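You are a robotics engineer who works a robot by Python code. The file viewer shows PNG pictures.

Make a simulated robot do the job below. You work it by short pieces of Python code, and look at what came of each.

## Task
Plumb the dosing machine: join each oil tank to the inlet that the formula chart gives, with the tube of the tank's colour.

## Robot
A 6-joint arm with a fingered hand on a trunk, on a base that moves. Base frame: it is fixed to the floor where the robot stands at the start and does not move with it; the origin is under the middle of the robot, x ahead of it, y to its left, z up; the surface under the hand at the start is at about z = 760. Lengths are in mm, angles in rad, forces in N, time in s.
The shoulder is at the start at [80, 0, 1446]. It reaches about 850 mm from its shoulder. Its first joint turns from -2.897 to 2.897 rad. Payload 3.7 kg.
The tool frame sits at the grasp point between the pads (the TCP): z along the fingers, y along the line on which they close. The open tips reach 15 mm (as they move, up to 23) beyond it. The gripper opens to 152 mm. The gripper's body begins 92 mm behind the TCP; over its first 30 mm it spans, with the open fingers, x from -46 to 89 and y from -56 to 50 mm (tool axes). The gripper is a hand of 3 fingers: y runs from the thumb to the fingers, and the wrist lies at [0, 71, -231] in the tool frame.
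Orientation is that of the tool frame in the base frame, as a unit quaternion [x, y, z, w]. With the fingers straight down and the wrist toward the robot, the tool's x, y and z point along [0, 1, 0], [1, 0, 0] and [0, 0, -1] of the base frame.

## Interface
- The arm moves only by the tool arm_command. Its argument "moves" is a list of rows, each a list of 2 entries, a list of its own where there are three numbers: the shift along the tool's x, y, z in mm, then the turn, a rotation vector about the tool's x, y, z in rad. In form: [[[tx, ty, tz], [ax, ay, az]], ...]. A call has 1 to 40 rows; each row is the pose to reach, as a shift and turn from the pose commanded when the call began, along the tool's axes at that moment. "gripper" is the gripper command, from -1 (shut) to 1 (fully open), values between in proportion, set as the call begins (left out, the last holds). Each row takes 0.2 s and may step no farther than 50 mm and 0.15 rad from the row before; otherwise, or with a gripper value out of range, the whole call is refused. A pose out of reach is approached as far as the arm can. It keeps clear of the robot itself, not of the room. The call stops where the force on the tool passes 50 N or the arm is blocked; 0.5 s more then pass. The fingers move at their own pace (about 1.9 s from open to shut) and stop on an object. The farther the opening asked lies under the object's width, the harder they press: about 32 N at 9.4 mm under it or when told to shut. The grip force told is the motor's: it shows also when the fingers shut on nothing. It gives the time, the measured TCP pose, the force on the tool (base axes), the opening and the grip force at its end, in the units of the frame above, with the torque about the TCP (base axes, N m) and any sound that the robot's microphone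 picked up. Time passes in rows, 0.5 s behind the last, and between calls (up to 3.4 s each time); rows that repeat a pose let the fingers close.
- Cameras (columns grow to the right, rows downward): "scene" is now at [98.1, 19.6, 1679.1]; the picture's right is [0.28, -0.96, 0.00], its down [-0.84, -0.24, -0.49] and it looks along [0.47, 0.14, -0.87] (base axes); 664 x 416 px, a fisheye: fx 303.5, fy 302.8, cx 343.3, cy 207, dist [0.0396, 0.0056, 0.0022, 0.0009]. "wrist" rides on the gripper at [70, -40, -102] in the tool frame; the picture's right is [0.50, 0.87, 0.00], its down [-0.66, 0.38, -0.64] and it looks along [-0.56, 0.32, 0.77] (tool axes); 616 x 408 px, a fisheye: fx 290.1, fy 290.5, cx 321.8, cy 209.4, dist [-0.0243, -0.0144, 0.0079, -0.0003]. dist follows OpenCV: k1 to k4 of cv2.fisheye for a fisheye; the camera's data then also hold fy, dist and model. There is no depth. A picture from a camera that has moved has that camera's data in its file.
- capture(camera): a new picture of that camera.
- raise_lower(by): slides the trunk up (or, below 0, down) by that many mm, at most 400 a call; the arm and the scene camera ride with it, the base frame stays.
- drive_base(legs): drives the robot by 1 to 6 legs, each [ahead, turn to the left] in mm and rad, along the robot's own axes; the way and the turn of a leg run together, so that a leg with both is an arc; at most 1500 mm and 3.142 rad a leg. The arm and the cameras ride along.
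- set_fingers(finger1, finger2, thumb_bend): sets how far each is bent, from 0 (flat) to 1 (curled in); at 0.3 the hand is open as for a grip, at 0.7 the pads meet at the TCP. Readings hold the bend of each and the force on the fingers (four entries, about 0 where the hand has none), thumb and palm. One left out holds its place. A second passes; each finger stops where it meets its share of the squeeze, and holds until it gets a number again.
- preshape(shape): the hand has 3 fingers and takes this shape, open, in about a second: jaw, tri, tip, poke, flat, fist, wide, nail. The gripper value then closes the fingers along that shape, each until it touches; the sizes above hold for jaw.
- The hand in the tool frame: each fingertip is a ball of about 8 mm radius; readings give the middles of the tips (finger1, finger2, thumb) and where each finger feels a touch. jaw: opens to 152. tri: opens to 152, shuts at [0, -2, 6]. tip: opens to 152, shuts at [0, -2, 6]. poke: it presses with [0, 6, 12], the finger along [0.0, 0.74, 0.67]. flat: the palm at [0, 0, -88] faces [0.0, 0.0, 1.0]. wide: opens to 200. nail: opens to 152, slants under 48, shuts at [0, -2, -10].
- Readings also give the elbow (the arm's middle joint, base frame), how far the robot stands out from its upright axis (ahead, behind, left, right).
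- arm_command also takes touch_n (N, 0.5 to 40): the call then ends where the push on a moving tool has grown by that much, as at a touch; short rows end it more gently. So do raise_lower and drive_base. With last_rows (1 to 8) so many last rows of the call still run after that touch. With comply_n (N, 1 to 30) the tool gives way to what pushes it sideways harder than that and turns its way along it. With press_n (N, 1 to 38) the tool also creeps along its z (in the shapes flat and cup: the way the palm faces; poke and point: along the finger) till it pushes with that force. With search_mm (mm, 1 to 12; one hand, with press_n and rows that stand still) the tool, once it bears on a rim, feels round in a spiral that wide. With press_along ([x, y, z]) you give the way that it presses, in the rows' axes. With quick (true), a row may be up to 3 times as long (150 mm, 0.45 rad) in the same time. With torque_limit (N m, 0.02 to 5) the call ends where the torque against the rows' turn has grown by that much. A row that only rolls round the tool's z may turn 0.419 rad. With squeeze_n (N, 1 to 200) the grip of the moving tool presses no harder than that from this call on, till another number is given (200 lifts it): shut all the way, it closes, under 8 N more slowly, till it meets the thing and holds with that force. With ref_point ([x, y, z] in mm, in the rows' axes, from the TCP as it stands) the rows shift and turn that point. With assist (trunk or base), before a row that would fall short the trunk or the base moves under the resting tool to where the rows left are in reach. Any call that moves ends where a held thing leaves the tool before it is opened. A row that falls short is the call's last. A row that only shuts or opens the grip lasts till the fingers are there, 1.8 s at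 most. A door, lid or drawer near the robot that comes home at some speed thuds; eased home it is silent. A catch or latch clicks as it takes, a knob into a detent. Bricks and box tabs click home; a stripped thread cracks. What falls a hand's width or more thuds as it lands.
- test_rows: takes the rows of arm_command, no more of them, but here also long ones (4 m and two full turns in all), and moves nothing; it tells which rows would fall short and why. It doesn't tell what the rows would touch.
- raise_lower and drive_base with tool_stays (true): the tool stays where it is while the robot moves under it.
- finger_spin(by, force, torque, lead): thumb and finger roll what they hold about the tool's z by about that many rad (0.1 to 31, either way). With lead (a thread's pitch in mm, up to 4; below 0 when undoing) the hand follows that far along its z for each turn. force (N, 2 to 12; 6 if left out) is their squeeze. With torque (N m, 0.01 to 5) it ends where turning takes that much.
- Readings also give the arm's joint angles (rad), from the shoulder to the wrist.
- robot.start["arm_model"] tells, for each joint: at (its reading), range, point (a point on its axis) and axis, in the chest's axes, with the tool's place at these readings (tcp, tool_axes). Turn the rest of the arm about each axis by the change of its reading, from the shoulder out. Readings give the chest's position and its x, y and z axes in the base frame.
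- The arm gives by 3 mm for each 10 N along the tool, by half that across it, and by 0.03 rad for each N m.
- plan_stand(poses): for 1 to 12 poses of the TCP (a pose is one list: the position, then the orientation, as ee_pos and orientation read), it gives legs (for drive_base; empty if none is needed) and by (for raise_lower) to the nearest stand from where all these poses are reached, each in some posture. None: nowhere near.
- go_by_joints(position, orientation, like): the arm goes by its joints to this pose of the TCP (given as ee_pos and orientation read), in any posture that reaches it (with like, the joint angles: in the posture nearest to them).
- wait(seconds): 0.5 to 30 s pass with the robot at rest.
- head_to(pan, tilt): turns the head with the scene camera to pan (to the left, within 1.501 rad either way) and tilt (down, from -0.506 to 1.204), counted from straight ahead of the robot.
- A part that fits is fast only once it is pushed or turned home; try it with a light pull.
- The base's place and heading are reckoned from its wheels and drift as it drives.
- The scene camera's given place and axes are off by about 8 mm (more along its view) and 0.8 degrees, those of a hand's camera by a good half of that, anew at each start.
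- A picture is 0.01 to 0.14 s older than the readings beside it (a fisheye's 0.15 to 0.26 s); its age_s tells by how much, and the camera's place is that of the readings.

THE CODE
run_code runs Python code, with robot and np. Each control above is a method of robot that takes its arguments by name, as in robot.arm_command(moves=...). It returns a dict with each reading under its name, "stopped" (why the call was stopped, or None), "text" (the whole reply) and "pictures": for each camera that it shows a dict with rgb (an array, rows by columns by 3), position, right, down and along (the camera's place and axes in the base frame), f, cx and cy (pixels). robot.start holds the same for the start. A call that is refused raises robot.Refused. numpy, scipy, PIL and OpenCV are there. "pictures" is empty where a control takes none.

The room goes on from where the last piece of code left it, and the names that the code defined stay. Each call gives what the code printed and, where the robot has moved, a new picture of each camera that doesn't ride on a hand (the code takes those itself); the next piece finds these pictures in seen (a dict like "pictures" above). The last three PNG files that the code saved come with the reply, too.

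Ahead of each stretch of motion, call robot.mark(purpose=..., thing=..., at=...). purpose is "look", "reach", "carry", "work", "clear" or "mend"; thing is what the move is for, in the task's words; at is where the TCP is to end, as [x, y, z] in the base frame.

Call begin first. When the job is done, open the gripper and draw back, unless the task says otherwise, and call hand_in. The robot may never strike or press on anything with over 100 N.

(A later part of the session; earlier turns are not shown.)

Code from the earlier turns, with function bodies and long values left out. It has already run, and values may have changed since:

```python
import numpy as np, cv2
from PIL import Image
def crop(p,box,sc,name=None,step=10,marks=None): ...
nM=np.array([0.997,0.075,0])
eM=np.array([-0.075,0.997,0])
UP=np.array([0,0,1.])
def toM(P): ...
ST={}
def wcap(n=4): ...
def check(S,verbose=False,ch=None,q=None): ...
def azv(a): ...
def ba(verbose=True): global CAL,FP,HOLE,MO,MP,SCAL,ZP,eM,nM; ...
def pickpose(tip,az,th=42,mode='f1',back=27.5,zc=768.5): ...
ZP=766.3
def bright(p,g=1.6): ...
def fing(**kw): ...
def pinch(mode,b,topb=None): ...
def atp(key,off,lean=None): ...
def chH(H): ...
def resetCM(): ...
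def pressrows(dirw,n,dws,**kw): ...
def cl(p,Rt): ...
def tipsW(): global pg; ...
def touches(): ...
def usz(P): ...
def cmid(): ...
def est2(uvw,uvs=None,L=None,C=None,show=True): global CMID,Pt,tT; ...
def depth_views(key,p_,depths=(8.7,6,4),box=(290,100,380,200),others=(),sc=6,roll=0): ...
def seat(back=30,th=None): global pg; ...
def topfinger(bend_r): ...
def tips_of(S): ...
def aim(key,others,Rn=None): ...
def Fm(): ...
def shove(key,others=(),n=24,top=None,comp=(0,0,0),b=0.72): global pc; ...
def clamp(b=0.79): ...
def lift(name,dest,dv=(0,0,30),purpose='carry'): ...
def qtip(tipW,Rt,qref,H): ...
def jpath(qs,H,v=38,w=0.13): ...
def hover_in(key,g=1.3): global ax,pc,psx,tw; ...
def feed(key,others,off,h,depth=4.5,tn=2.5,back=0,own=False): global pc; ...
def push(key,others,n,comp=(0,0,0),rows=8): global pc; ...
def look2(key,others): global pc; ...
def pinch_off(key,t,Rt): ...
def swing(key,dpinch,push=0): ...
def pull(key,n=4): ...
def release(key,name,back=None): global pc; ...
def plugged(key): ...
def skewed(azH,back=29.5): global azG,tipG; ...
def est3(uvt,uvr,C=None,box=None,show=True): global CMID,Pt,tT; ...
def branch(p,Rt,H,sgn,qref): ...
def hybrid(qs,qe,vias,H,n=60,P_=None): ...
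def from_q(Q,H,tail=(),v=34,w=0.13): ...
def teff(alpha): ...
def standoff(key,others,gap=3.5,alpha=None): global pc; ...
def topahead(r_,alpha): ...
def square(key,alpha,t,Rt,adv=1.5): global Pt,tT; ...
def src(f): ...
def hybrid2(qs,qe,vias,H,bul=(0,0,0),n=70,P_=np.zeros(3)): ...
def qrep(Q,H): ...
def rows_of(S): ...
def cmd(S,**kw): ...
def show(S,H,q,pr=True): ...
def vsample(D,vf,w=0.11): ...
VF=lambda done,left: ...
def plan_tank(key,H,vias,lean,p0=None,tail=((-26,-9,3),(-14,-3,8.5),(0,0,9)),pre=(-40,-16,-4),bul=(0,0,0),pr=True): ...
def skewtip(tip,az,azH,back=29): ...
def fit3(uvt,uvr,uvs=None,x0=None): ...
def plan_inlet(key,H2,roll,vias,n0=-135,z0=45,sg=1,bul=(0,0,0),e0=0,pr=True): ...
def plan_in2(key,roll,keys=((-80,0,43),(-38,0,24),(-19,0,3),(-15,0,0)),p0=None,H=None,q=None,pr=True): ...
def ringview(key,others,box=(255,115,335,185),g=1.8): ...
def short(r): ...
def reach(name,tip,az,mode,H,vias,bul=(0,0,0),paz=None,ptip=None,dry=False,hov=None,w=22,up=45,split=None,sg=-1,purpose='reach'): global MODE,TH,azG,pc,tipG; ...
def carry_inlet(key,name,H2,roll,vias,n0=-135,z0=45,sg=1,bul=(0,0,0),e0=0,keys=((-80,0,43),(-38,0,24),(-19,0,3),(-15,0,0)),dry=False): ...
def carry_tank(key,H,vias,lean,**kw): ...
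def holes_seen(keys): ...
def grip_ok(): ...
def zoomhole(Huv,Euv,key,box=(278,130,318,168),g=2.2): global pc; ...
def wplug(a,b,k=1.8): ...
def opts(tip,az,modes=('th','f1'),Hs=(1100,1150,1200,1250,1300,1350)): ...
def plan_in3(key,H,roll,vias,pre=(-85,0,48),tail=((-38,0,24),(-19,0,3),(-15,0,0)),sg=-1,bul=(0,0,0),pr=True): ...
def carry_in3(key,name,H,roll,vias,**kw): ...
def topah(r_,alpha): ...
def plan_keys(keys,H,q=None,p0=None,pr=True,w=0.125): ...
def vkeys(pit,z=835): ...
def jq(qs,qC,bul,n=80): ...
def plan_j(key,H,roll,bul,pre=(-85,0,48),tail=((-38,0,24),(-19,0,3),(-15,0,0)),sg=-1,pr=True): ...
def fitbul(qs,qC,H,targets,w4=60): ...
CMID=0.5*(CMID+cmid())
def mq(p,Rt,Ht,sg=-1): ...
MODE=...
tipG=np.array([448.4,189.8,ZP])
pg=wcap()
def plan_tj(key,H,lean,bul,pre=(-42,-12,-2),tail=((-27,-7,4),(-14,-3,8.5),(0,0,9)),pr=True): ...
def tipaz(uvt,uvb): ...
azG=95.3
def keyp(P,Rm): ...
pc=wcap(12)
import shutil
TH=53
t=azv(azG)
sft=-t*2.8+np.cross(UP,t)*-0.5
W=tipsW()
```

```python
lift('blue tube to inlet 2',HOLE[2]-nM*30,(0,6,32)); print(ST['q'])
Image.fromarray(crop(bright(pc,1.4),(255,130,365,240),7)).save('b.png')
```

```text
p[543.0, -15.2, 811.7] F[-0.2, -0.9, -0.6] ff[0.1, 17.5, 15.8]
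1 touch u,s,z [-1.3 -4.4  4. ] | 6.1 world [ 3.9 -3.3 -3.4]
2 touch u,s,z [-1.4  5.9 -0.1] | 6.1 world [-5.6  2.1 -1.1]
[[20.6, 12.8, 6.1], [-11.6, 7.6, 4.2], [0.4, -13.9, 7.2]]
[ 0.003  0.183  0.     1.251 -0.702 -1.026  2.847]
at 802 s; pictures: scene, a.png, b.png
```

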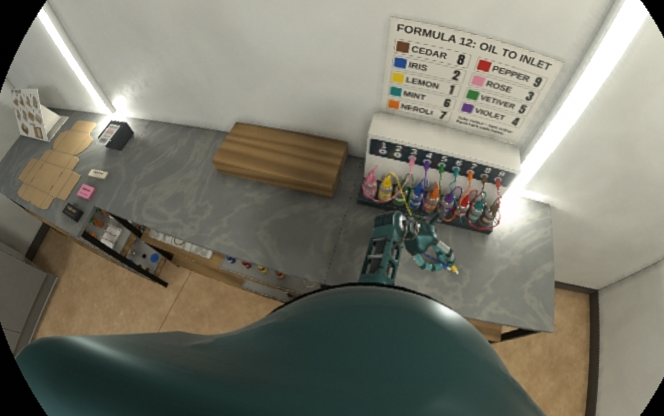

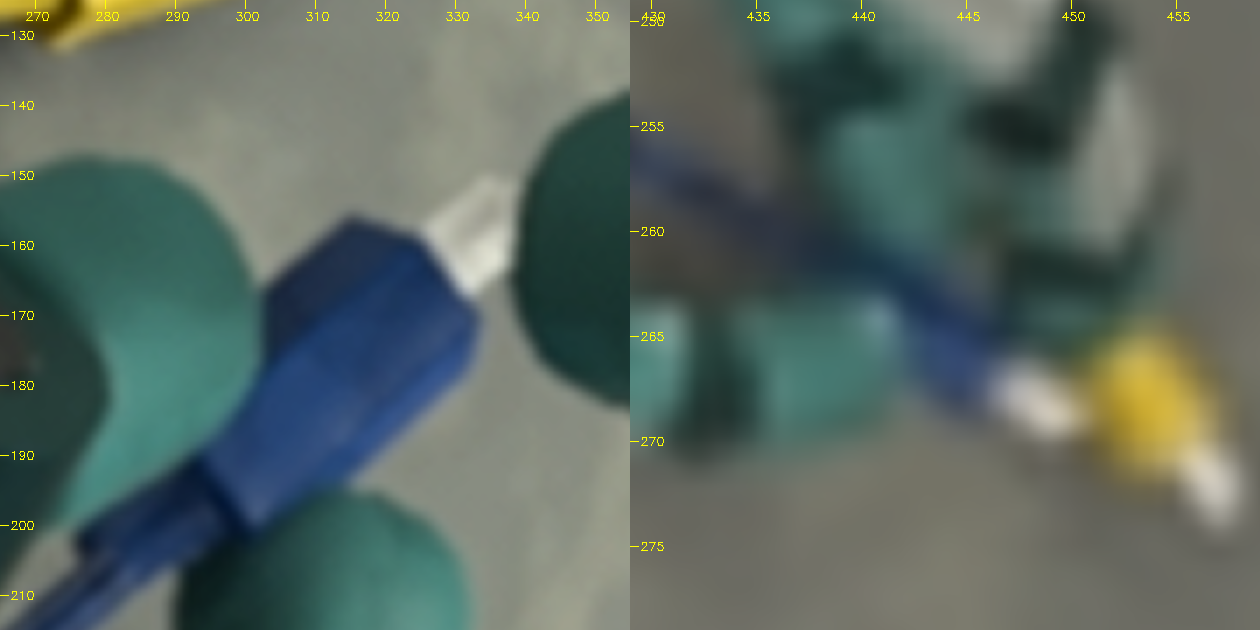

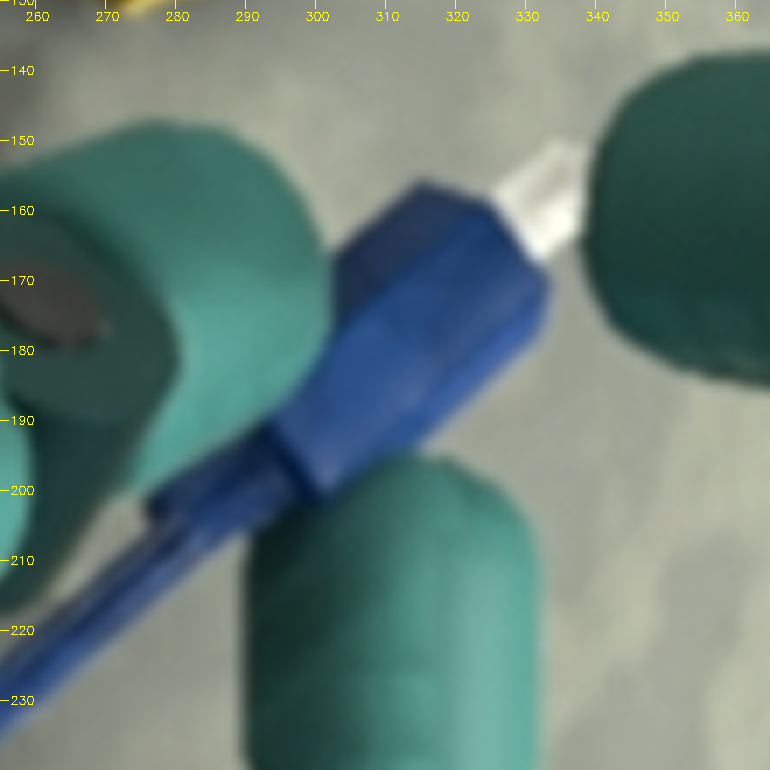

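```python
est2((335.3,157.2),(448.5,268.2),show=False)
est3((335.3,157.2),(279.5,205.3))
```

```text
L plane 145.0 L tri 153.2 res [-0.7  1.5  0.3 -0. ] | tip [12.7  3.4 27.2] C [-7.8  0.8  7.6] alpha 46.2 side 5.2 ahead 28.4
tip [11.8  5.3 30.8] C [-7.8  0.8  7.6] alpha 41.3 side 9.1 ahead 30.7 L 154.8 res [ 0.1  0.   0.2  0.3 -0.6  0.6  0.8]
at 802 s; pictures: a.png
```

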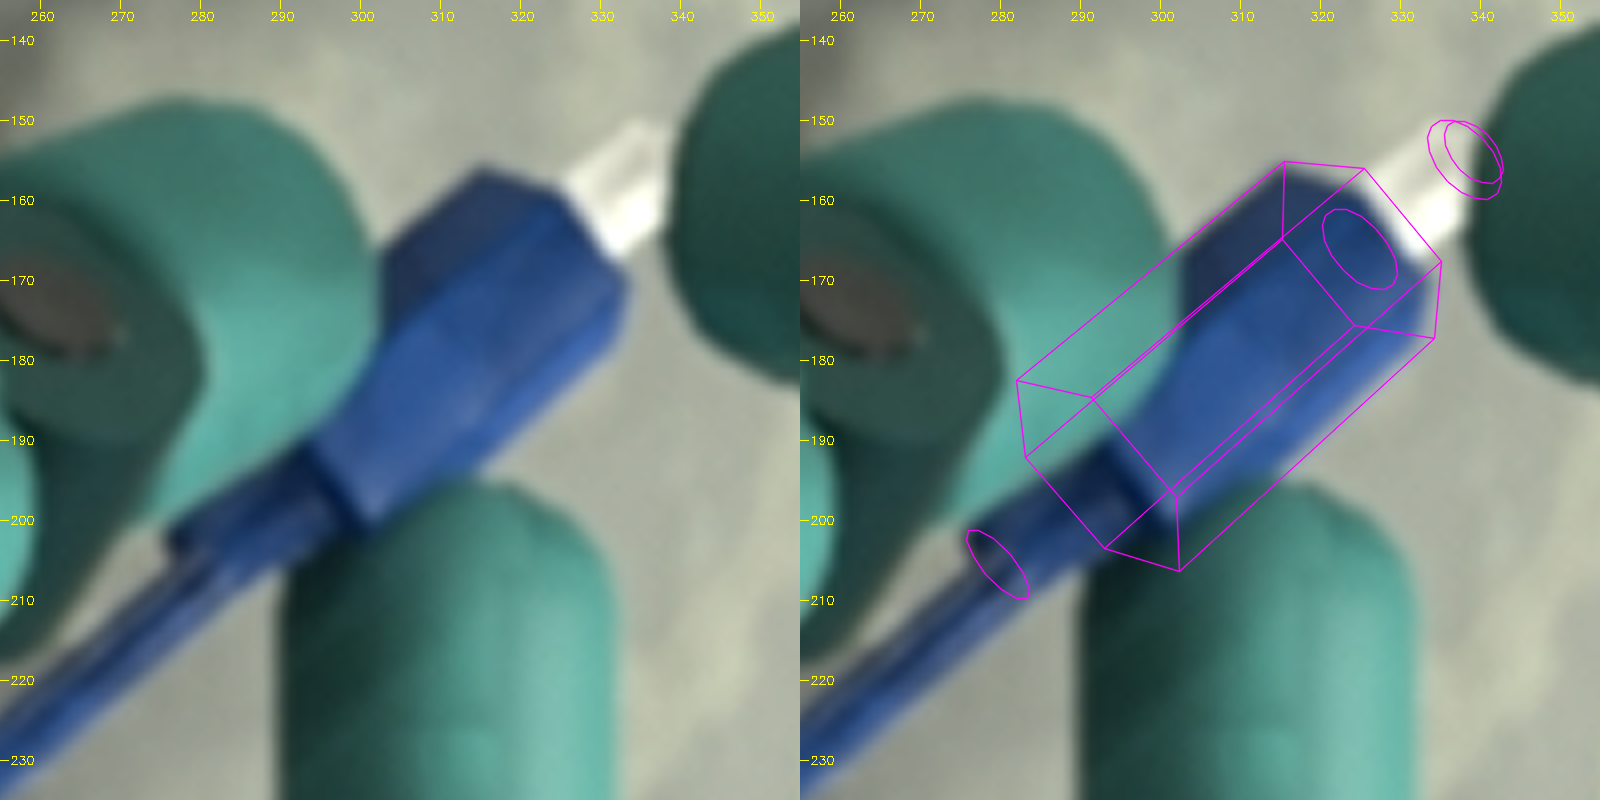

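```python
est2((334.6,157.7),L=153.5,show=False); H=ST['ch'][2]
for roll in (20,25,30,35):
    p2,R2=atp(2,(9,0,0),roll); pC,RC=atp(2,(-85,0,48),roll); print(roll,mq(p2,R2,H),mq(pC,RC,H),cl(p2,R2),cl(*atp(2,(-15,0,0),roll)))
S=plan_in3(2,H,28,[(560,10,880),(610,100,960)])
check(S,True,ch=chH(H),q=ST['q'])
```

```text
L plane 145.0 | tip [11.6  4.7 29.5] C [-7.8  0.8  7.6] alpha 41.6 side 7.6 ahead 29.5
20 (np.float64(1378.3), 0.41, 1.43, 1) (np.float64(1378.3), 0.11, 1.96, 91) {'body': (1.4, 0), 'p_3': (4.1, 5), 'p_yellow': (15.9, 10)} {'p_yellow': (14.8, 10), 'p_3': (21.2, 5), 'body': (25.4, 0)}
25 (np.float64(1378.3), 0.41, 1.44, 1) (np.float64(1378.3), 0.1, 1.97, 90) {'body': (1.4, 0), 'p_3': (6.4, 5), 'p_yellow': (13.9, 10)} {'p_yellow': (12.6, 10), 'p_3': (22.3, 5), 'p_pink': (24.4, 10)}
30 (np.float64(1378.3), 0.41, 1.44, 1) (np.float64(1378.3), 0.1, 1.97, 88) {'body': (1.4, 0), 'p_3': (8.9, 5), 'p_yellow': (11.8, 10)} {'p_yellow': (10.4, 10), 'p_pink': (22.9, 11), 'p_3': (23.6, 5)}
35 (np.float64(1378.3), 0.41, 1.43, 1) (np.float64(1378.3), 0.09, 1.96, 87) {'body': (1.4, 0), 'p_yellow': (9.7, 10), 'p_3': (11.4, 5)} {'p_yellow': (8.2, 10), 'p_pink': (21.0, 11), 'p_3': (25.0, 5)}
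(np.float64(2.01), np.float64(0.1), np.float64(38.0))
rows 24 margin 0.11 clear 11.3 dq 0.16 q end [-0.037  0.394  0.     1.557  0.285 -1.644  0.682]
[534. -38. 814.] -107 -5 | [540. -27. 832.] -101 -5 | [548. -12. 853.] -95 -6 | [555.   2. 870.] -88 -5 | [563.  15. 886.] -81 -5 | [570.  29. 902.] -74 -5 | [578.  43. 917.] -67 -5 | [585.  57. 931.] -60 -5 | [593.  72. 943.] -53 -5 | [601.  86. 953.] -46 -5 | [610. 100. 960.] -39 -4 | [619. 114. 965.] -32 -4 | [630. 128. 971.] -25 -4 | [641. 143. 975.] -18 -3 | [652. 158. 979.] -11 -2 | [664. 172. 982.] -4 -2 | [677. 187. 983.] 3 0 | [698. 193. 976.] 5 0 | [717. 194. 966.] 5 0 | [729. 195. 957.] 5 0 | [737. 196. 949.] 5 0 | [742. 196. 942.] 5 0 | [746. 197. 938.] 5 0 | [750. 197. 935.] 5 0 | 
{'p_yellow': (11.3, 10), 'p_3': (23.0, 5), 'p_pink': (23.6, 10)}
0 [544.  -9. 822.] [-0.013  0.166  0.     1.317 -0.666 -1.057  2.773] 0.23 48
1 [547.   3. 840.] [-0.04   0.139  0.     1.426 -0.602 -1.114  2.64 ] 0.36 65
2 [552.  19. 860.] [-0.069  0.113  0.     1.546 -0.526 -1.18   2.483] 0.52 69
3 [556.  33. 878.] [-0.094  0.093  0.     1.648 -0.457 -1.242  2.338] 0.66 75
4 [560.  46. 894.] [-0.114  0.077  0.     1.737 -0.391 -1.299  2.202] 0.71 84
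5 [564.  60. 910.] [-0.13   0.062  0.     1.822 -0.329 -1.354  2.073] 0.65 94
6 [568.  73. 925.] [-0.143  0.051  0.     1.899 -0.269 -1.407  1.948] 0.6 107
7 [572.  86. 938.] [-0.151  0.043  0.     1.966 -0.21  -1.458  1.826] 0.55 114
8 [577.  98. 951.] [-0.155  0.041  0.     2.021 -0.153 -1.509  1.708] 0.5 115
9 [582. 110. 960.] [-0.154  0.045  0.     2.061 -0.097 -1.558  1.591] 0.45 115
10 [588. 122. 968.] [-0.149  0.054  0.     2.086 -0.041 -1.607  1.475] 0.4 115
11 [595. 133. 973.] [-0.139  0.069  0.     2.099  0.014 -1.656  1.36 ] 0.35 113
12 [603. 145. 979.] [-0.125  0.091  0.     2.102  0.07  -1.705  1.245] 0.3 111
13 [613. 156. 984.] [-0.108  0.118  0.     2.094  0.125 -1.753  1.131] 0.25 107
14 [623. 168. 988.] [-0.089  0.152  0.     2.074  0.179 -1.801  1.018] 0.21 102
15 [634. 179. 991.] [-0.068  0.194  0.     2.04   0.233 -1.848  0.906] 0.16 97
16 [647. 190. 993.] [-0.047  0.243  0.     1.988  0.286 -1.895  0.796] 0.11 90
17 [668. 195. 986.] [-0.04   0.294  0.     1.884  0.296 -1.86   0.75 ] 0.15 71
18 [686. 196. 976.] [-0.039  0.33   0.     1.786  0.292 -1.802  0.731] 0.21 53
19 [699. 197. 967.] [-0.038  0.354  0.     1.711  0.289 -1.753  0.715] 0.25 39
20 [706. 198. 959.] [-0.038  0.367  0.     1.656  0.287 -1.713  0.703] 0.29 28
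21 [712. 198. 952.] [-0.038  0.377  0.     1.615  0.286 -1.682  0.693] 0.33 20
22 [716. 199. 948.] [-0.037  0.385  0.     1.583  0.285 -1.659  0.687] 0.35 14
23 [720. 199. 945.] [-0.037  0.394  0.     1.557  0.285 -1.644  0.682] 0.36 11
rows 24 margin 0.11 clear 11.3 dq 0.16 q end [-0.037  0.394  0.     1.557  0.285 -1.644  0.682]
at 802 s; pictures: none, as the robot has not moved
```

```python
carry_in3(2,'blue tube',H,27,[(560,10,880),(610,100,960)])
```

```text
(np.float64(2.01), np.float64(0.1), np.float64(38.0))
rows 24 margin 0.11 clear 11.7 dq 0.16 q end [-0.029  0.394  0.     1.557  0.304 -1.643  0.68 ]
{'p_yellow': (11.7, 10), 'p_3': (22.8, 5), 'p_pink': (23.9, 10)}
(np.float64(2.01), np.float64(0.1), np.float64(38.0))
rows 24 margin 0.11 clear 11.7 dq 0.16 q end [-0.029  0.394  0.     1.557  0.304 -1.643  0.68 ]
{'p_yellow': (11.7, 10), 'p_3': (22.8, 5), 'p_pink': (23.9, 10)}
p[720.2, 197.2, 946.3] F[0.1, -0.1, 0.0] ff[0.0, 17.0, 14.7]
1 touch u,s,z [-0.8 -5.2  3.6] | 6.4 world [ 1.1  4.2 -4.7]
2 touch u,s,z [-1.6  4.3  0.1] | 4.5 world [-0.  -4.5  0.3]
[-0.026  0.391  0.     1.571  0.307 -1.656  0.684]
tip-hole n,e,z [-15.6  -1.4   1.8] axis n,e,z [ 1. -0. -0.]
at 807 s; pictures: scene, a.png, b.png
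```

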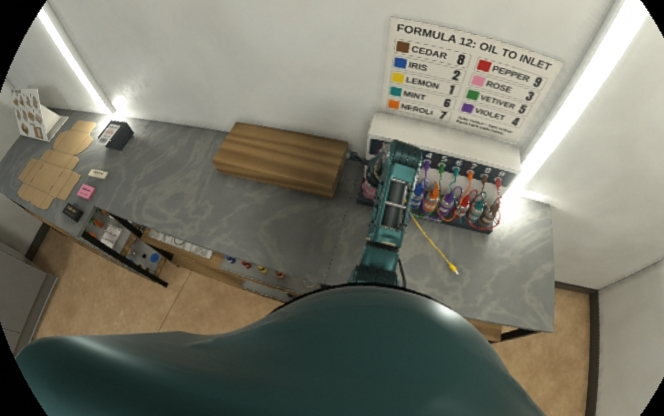

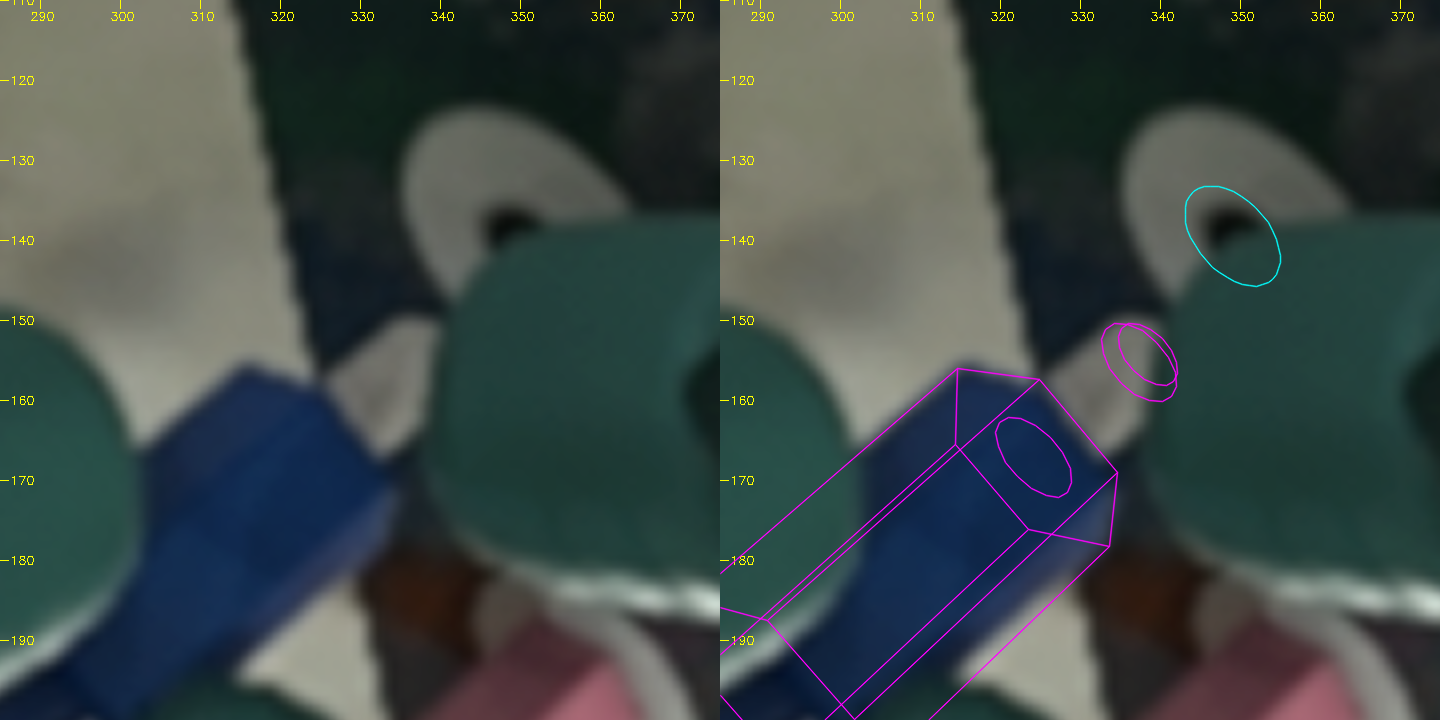

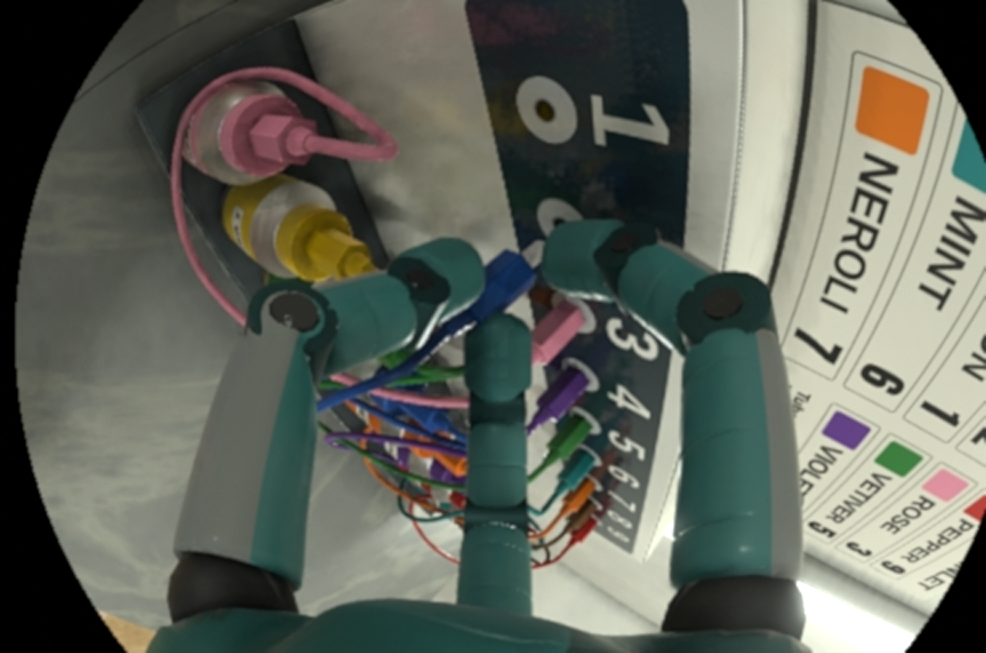

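```python
est2((334.8,157.3),L=153.5,show=False)
O=[1]; print(holes_seen(O)); t,Rt,h,off=aim(2,O); ringview(1,O,(310,40,380,100)); shutil.copy('a.png','b.png'); ringview(2,O,(310,110,380,180))
```

```text
L plane 143.6 | tip [11.8  4.6 29.6] C [-7.8  0.   7.4] alpha 41.5 side 8.7 ahead 29.9
{1: (np.float64(339.9822976437553), np.float64(68.2915394945672))}
pose fix [-0.3  1.  -0.9]
end gap 12.3 off e,z [ 0.3 -1. ] misalign 1.2
pose fix [-0.3  1.  -0.9]
[339.9  68.2]
pose fix [-0.3  1.  -0.9]
[350.6 141.1]
at 807 s; pictures: b.png, a.png
```

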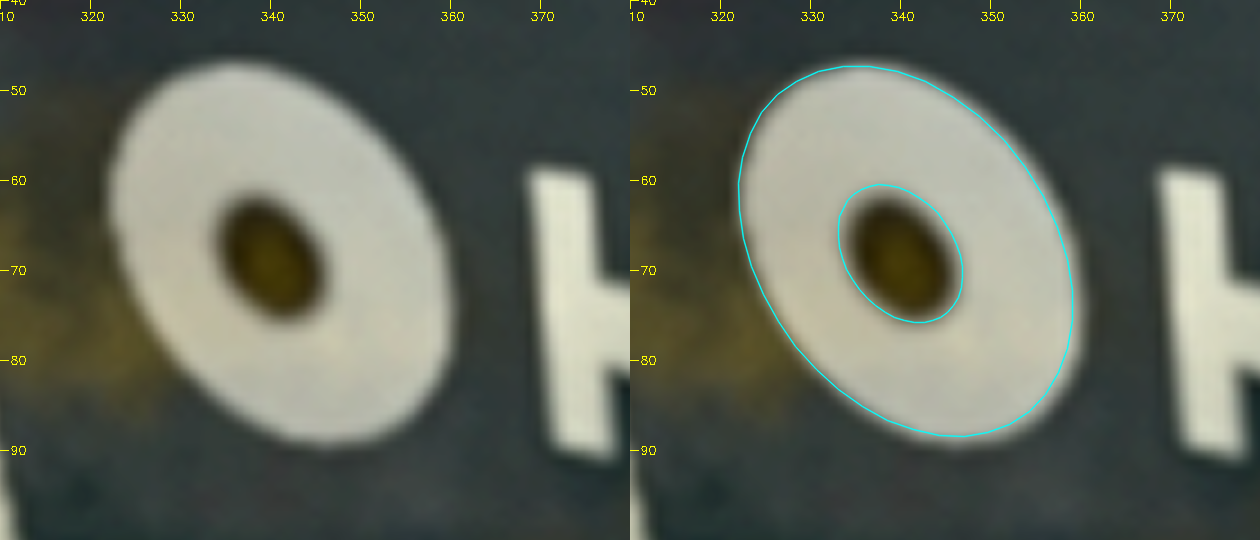

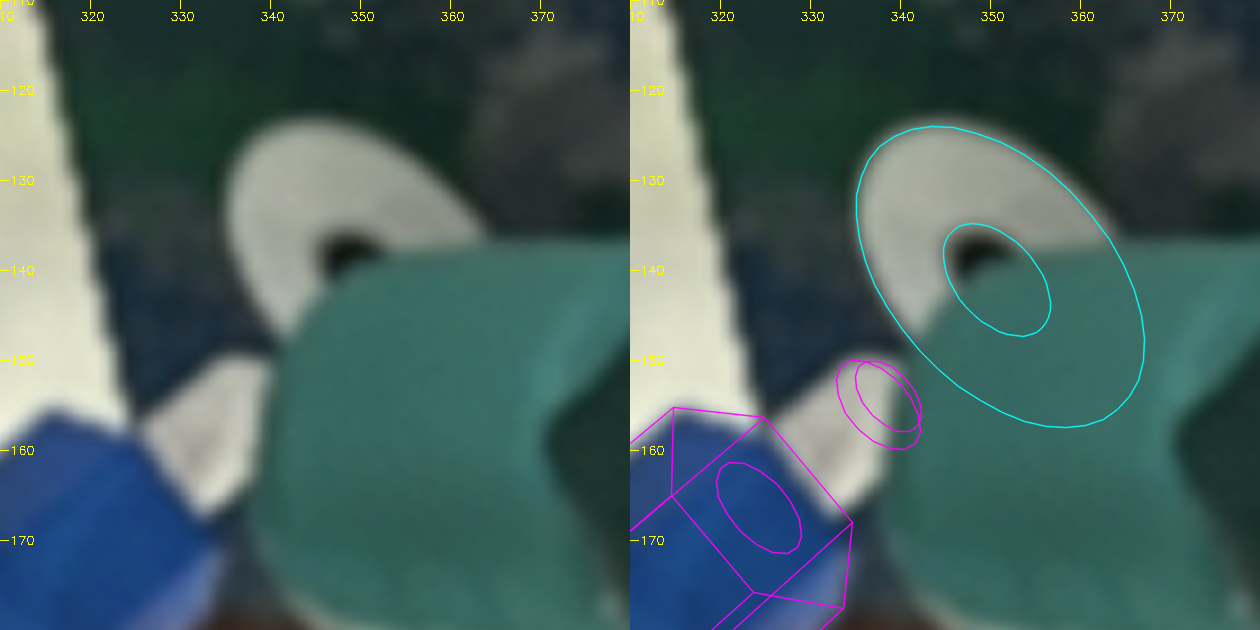

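```python
robot.mark(purpose='work',thing='blue tube into inlet 2',at=(ST['p']+off+nM*(h+12)).round().tolist())
t,Rt,h,off=standoff(2,O,gap=4.0); ringview(2,O,(305,118,375,188))
```

```text
pose fix [-0.3  1.  -0.9]
end gap 12.3 off e,z [ 0.3 -1. ] misalign 1.2
{'p_yellow': (11.7, 10), 'p_3': (14.4, 5), 'body': (16.9, 0)}
p[727.3, 197.9, 944.9] F[-0.7, -0.3, -0.8] ff[0.0, 17.1, 14.7]
pose fix [-0.4  0.9 -0.9]
end gap 4.5 off e,z [-0.   0.2] misalign 0.1
pose fix [-0.4  0.9 -0.9]
[344.  149.7]
at 809 s; pictures: scene, a.png
```

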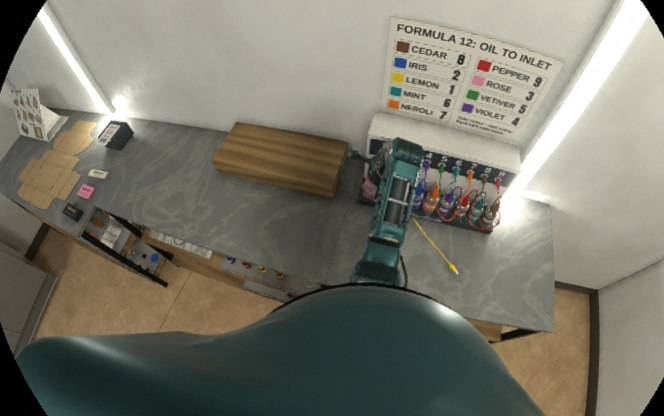

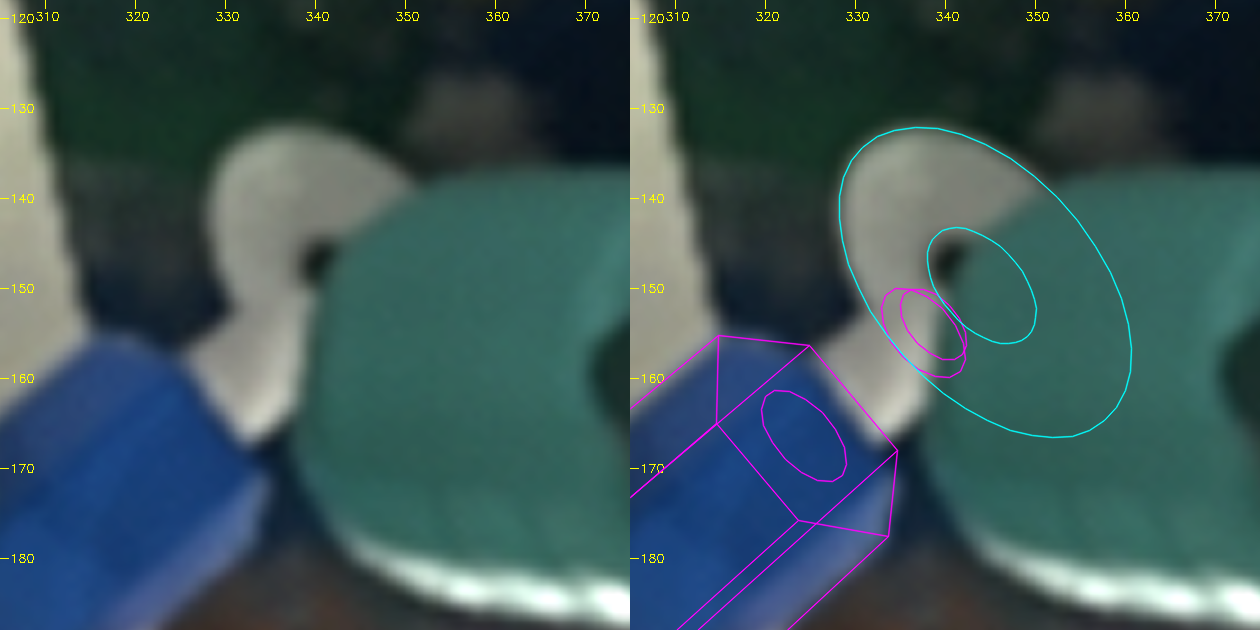

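```python
t,Rt,h,off=feed(2,O,off,h,depth=4.0); ringview(2,O,(300,120,370,190))
```

```text
p[735.0, 198.0, 947.5] F[-0.3, -0.2, -2.4] ff[0.0, 17.1, 12.8] STOP in row 9: the force on the tool changed by as much as was aske
1 touch u,s,z [-2.  -5.1  6.1] | 8.2 world [ 2.2  3.5 -7.1]
2 touch u,s,z [-3.1  4.3  2. ] | 5.6 world [ 0.6 -5.3 -1.9]
pose fix [-0.1  0.3 -0.2]
end gap -3.2 off e,z [ 0.9 -1.6] misalign 0.1
pose fix [-0.1  0.3 -0.2]
[332.4 155. ]
at 811 s; pictures: scene, a.png
```

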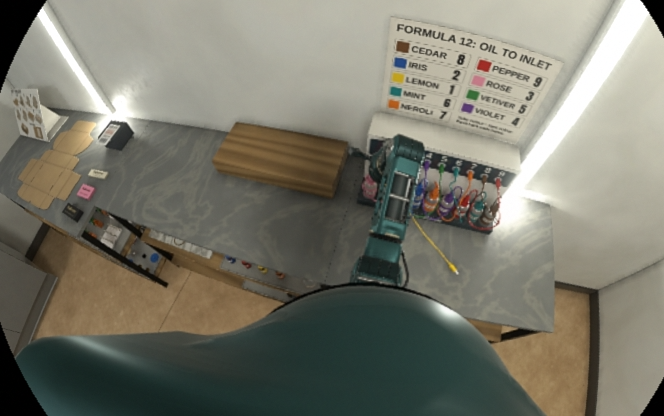

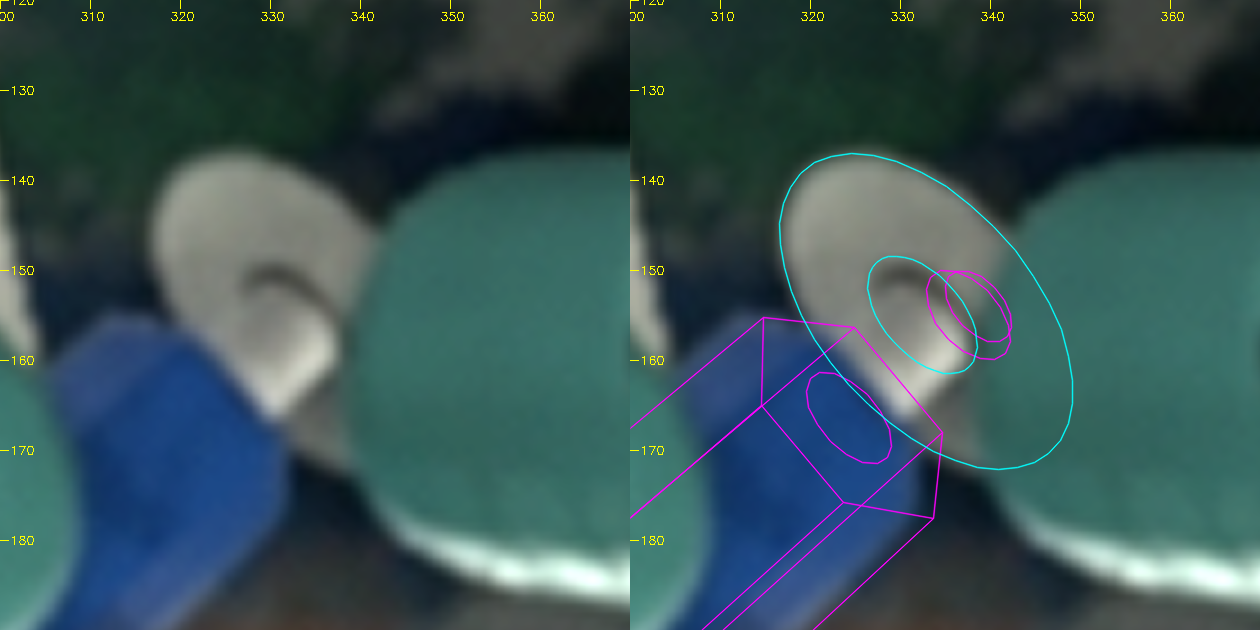

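```python
print(ST['r']['text']); print(np.linalg.norm(ST['tips'][1]-ST['tips'][2]),usz(cmid()),usz(CMID)); pinch_off(2,t,Rt)
Image.fromarray(crop(bright(pc,1.8),(250,125,360,235),8)).save('a.png')
```

```text
clock: 811.5
ee_pos: [735.0, 198.0, 947.5]
orientation: [0.816, 0.404, 0.355, 0.211]
wrist_force: [-0.3, -0.2, -2.4]
torque: [-0.02, 0.01, 0.0]
width: 15.5
gripper_force: 15.2
shape: fingers
bend: [0.62, 0.68, 0.69]
finger forces: [0.0, 17.1, 0.0, 0.0, 12.8, 0.0]
fingertips: [[20.6, 12.8, 6.1], [-11.6, 7.6, 4.2], [0.3, -10.0, 6.2]]
touch: [-, [-10.8, 2.2, 10.3], [-4.5, -7.8, 8.2]]
joint angles: [-0.016, 0.436, 0.0, 1.497, 0.316, -1.639, 0.648]
elbow: [339.2, 149.4, 1083.4]
joints allow a turn about the tool's z of: [1.92, -3.84]
trunk travel left (down, up): [-738.0, 102.0]
robot x, y, heading: [84.9, 129.8, 0.071]
stands out: [685.0, 268.0, 304.0, 304.0]
chest position: [84.8, 128.5, 1378.3]
chest axes: [[0.9977, 0.0672, 0.0], [-0.0672, 0.9977, 0.0], [0.0, 0.0, 1.0]]
head pan, tilt: [0.281, 1.061]
stopped in row 9: the force on the tool changed by as much as was asked; the commanded pose now lies on the row's line, as far along as the tool got
21.339400179011594 [-8.   1.4  9.2] [-7.8  0.   7.4]
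pinch centre n,e,z [-29.3  -1.7   1.1]
at 811 s; pictures: a.png
```

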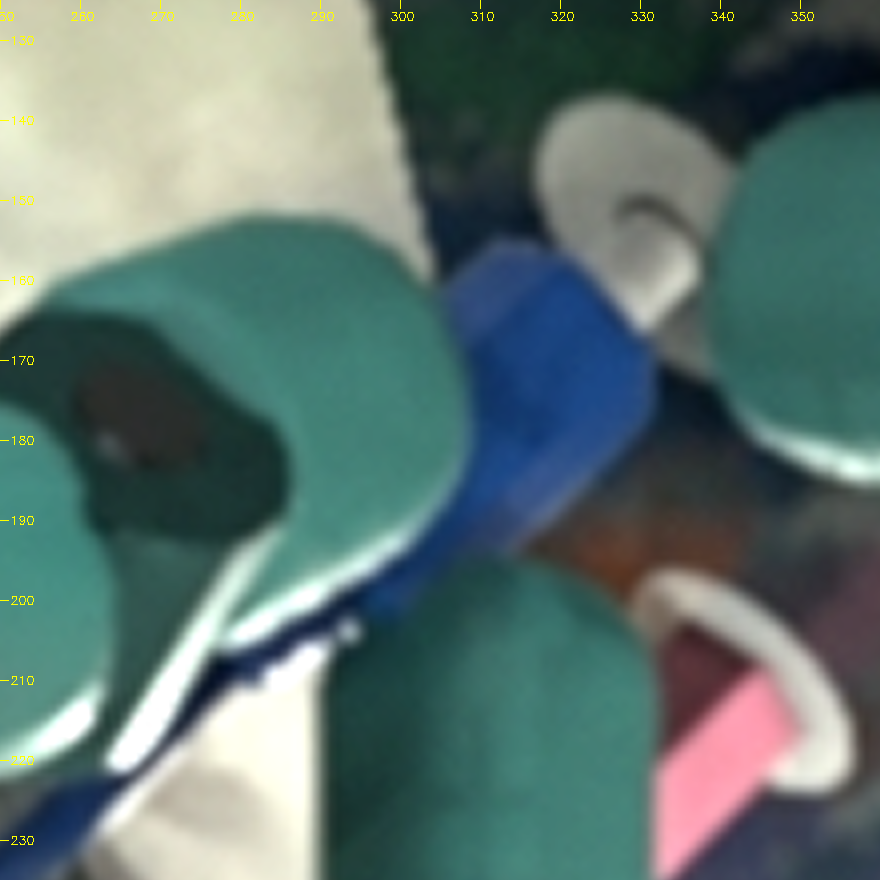

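```python
fing(finger1=0.678); touches(); print(usz(ST['tips'][0]),ST['r']['bend'])
r=push(2,O,8,comp=-UP*1.9+eM*0.8); print(np.linalg.norm(ST['tips'][1]-ST['tips'][2]))
```

```text
p[735.0, 198.0, 947.3] F[-0.9, -0.3, -0.3] ff[0.0, 17.0, 13.0]
1 touch u,s,z [-2.4 -5.7  5.5] | 8.3 world [ 1.4  3.9 -7.1]
2 touch u,s,z [-3.3  3.9  1.3] | 5.3 world [-0.2 -5.  -1.7]
[14.9 -0.3  6.2] [0.67, 0.68, 0.69]
p[736.0, 199.2, 944.7] F[-7.5, -1.1, 0.6] ff[0.2, 15.6, 12.8]
1 touch u,s,z [-2.  -4.9  4.2] | 6.7 world [ 0.8  3.4 -5.8]
2 touch u,s,z [-1.7  6.2  1.9] | 6.7 world [ 1.8 -6.5 -0.3]
moved n,e,z [ 1.1  1.1 -2.6] F [-7.6 -0.5  0.6]
pose fix [ 0.1  0.6 -0.1]
end gap -5.3 off e,z [0.4 0.7] misalign 0.2
21.339400179011594
at 814 s; pictures: scene, a.png
```

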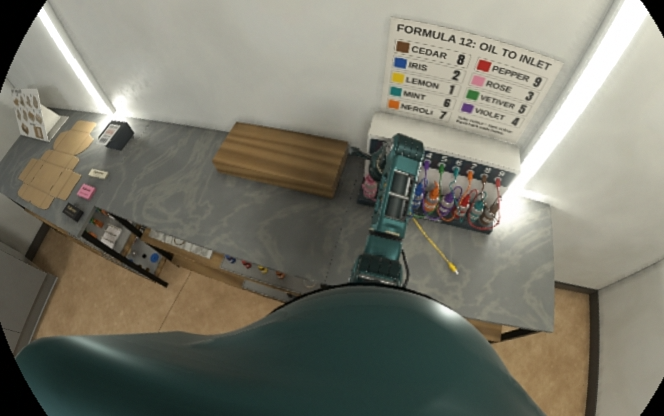

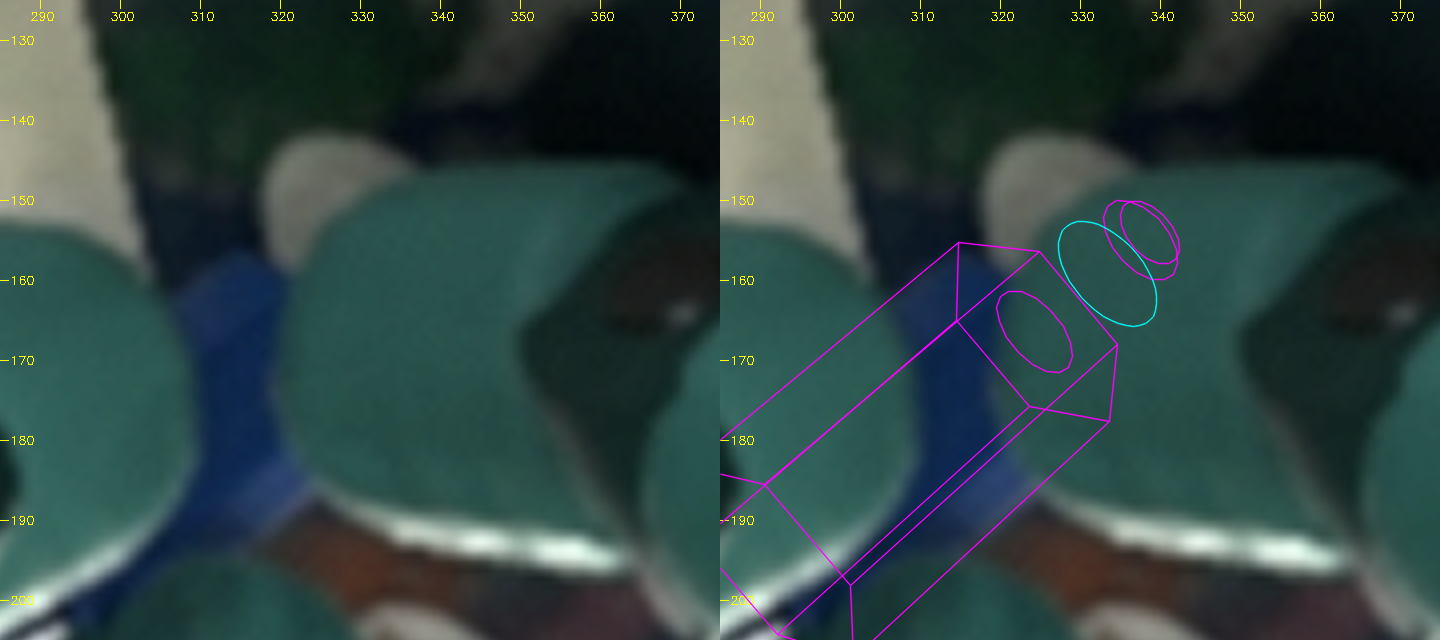

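```python
pinch(MODE,0.825); touches(); print(np.linalg.norm(ST['tips'][1]-ST['tips'][2]))
if ST['r']['touch'][1] is not None and ST['r']['touch'][2] is not None and np.linalg.norm(ST['tips'][1]-ST['tips'][2])>19:
    r=push(2,O,18,comp=-UP*0.3); print(np.linalg.norm(ST['tips'][1]-ST['tips'][2]))
```

```text
p[737.3, 200.1, 943.4] F[-6.6, -0.2, -0.9] ff[0.1, 18.8, 17.9]
1 touch u,s,z [-0.2 -4.   3.7] | 5.5 world [ 1.7  3.3 -4. ]
2 touch u,s,z [-3.4  3.9  5.4] | 7.5 world [ 2.8 -5.3 -4.5]
18.957056733575495
at 815 s; pictures: scene
```

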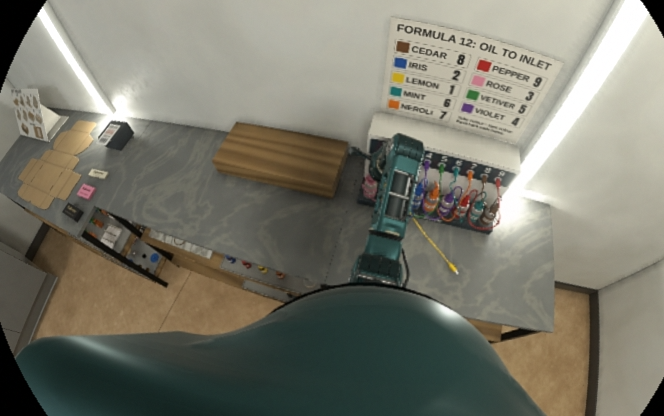

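```python
pc=wcap(4); t,Rt,h,off=aim(2,O); print(ST['tips'].tolist(),usz(cmid())); C=t+Rt@cmid(); print((toM(C)-toM(HOLE[2])).round(1),[(toM(t+Rt@x)-toM(HOLE[2])).round(1).tolist() for x in ST['tips']])
Image.fromarray(crop(bright(pc,2.0),(250,125,360,235),8)).save('a.png')
```

```text
pose fix [0.4 0.4 0.2]
end gap -6.2 off e,z [-0.2  1.4] misalign 0.3
[[13.1, 7.2, 6.2], [-13.4, 6.4, 4.0], [0.0, -7.0, 4.5]] [-7.8  3.   8.8]
[-25.5  -2.7  -1.2] [[-13.0, 8.7, 14.6], [-28.1, -10.9, 4.7], [-27.3, 7.8, 1.4]]
at 815 s; pictures: a.png
```

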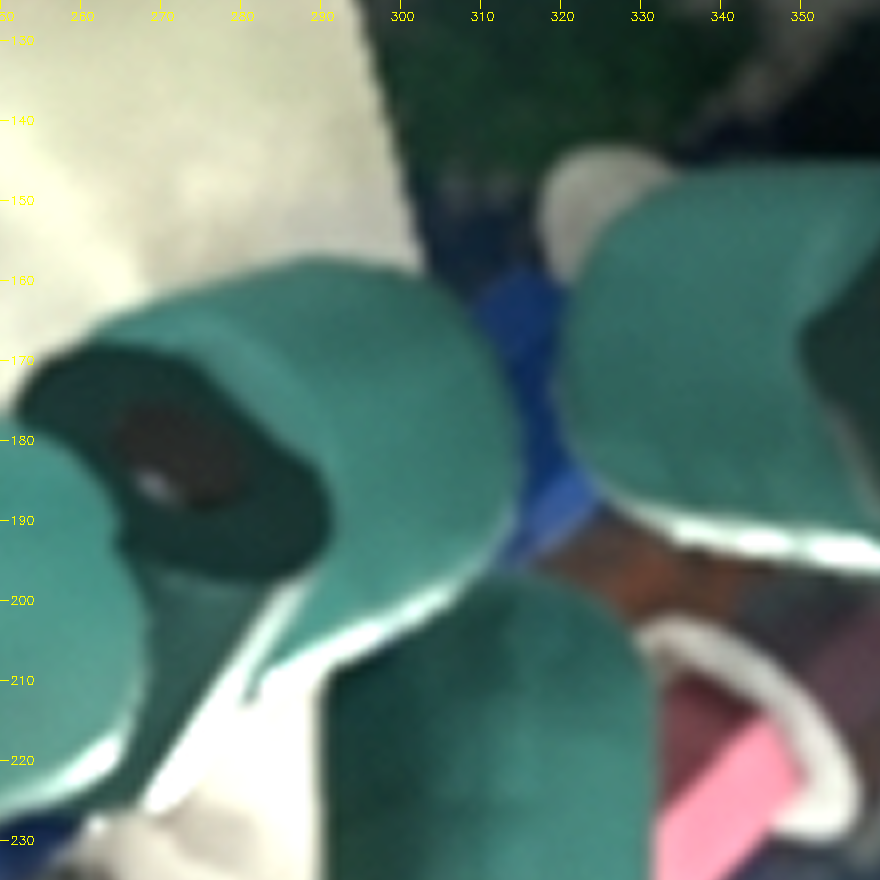

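```python
r=push(2,O,18,comp=-UP*0.6+eM*0.5); print(np.linalg.norm(ST['tips'][1]-ST['tips'][2]))
```

```text
p[738.8, 200.2, 944.0] F[-19.4, -1.2, 2.1] ff[0.1, 19.9, 20.1]
1 touch u,s,z [ 0.6 -4.2  3.3] | 5.4 world [ 1.8  3.9 -3.3]
2 touch u,s,z [-3.6  3.6  5.1] | 7.2 world [ 2.3 -5.  -4.6]
moved n,e,z [ 1.5 -0.   0.6] F [-19.4   0.5   2.1]
pose fix [0.6 1.  0.1]
end gap -8.1 off e,z [-1.   2.2] misalign 0.8
18.326210737629317
at 817 s; pictures: scene, a.png
```

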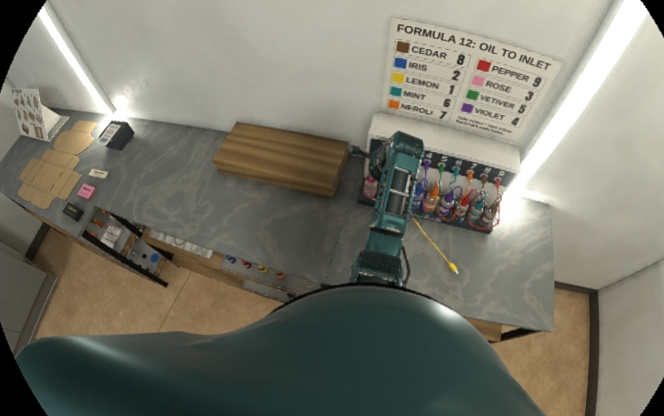

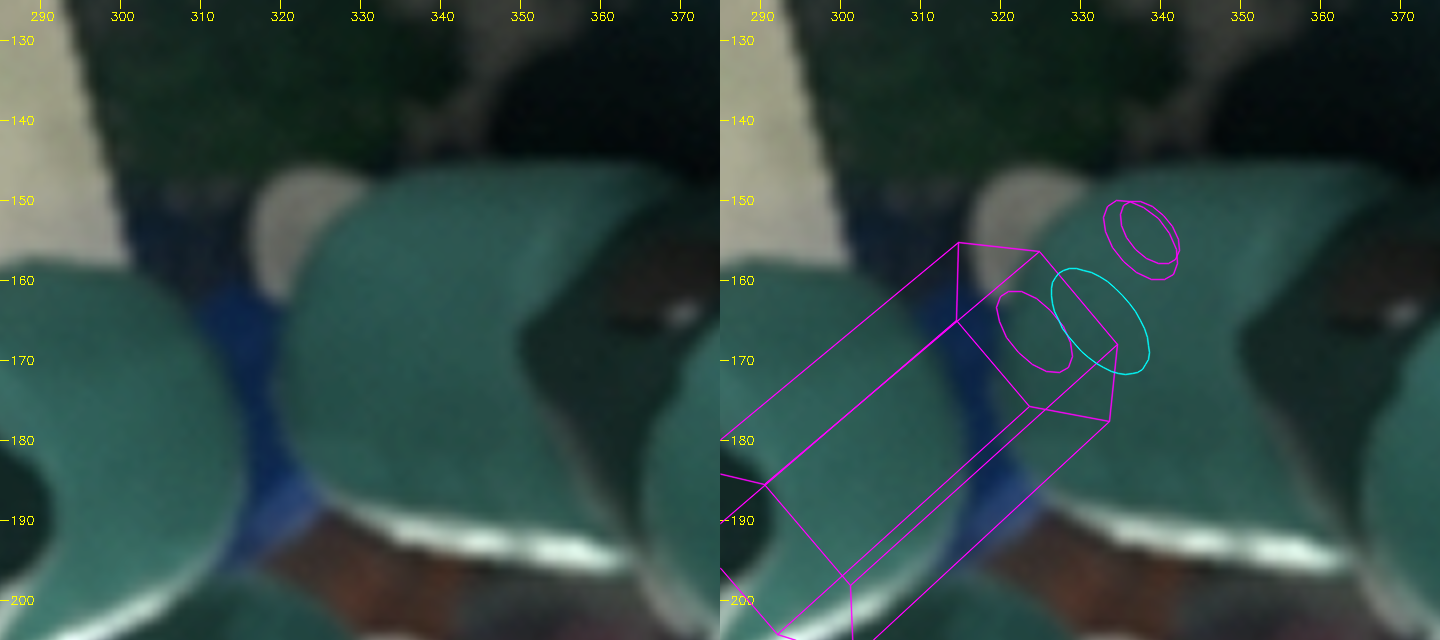

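```python
print(ST['r']['torque'],ST['r']['wrist_force'],ST['r'].get('mean force'))
pc=wcap(10)
Image.fromarray(depth_views(2,pc,(5,3,1),box=(290,135,350,205),others=holes_seen(O),sc=9)).save('a.png')
Image.fromarray(crop(bright(pc,3.0),(290,135,350,205),14,None,5)).save('b.png')
t,Rt,h,off=aim(2,O); C=t+Rt@cmid(); print((toM(C)-toM(HOLE[2])).round(1),[(toM(t+Rt@x)-toM(HOLE[2])).round(1).tolist() for x in ST['tips']])
F=np.array(ST['r']['wrist_force']); M=np.array(ST['r']['torque'])*1000+np.cross(t-HOLE[2],F); print('moment at mouth n,e,z',np.round([M@nM,M@eM,M[2]]))
```

```text
[-0.04, 0.19, -0.12] [-19.4, -1.2, 2.1] [-16.8, -1.03, 1.32]
pose fix [0.6 1.  0.1]
pose fix [0.6 1.  0.1]
end gap -8.1 off e,z [-1.   2.2] misalign 0.8
[-23.8  -1.6  -0.8] [[-10.9, 9.6, 13.9], [-26.2, -9.9, 4.3], [-25.4, 8.2, 2.0]]
moment at mouth n,e,z [-17.  84. -37.]
at 817 s; pictures: a.png, b.png
```

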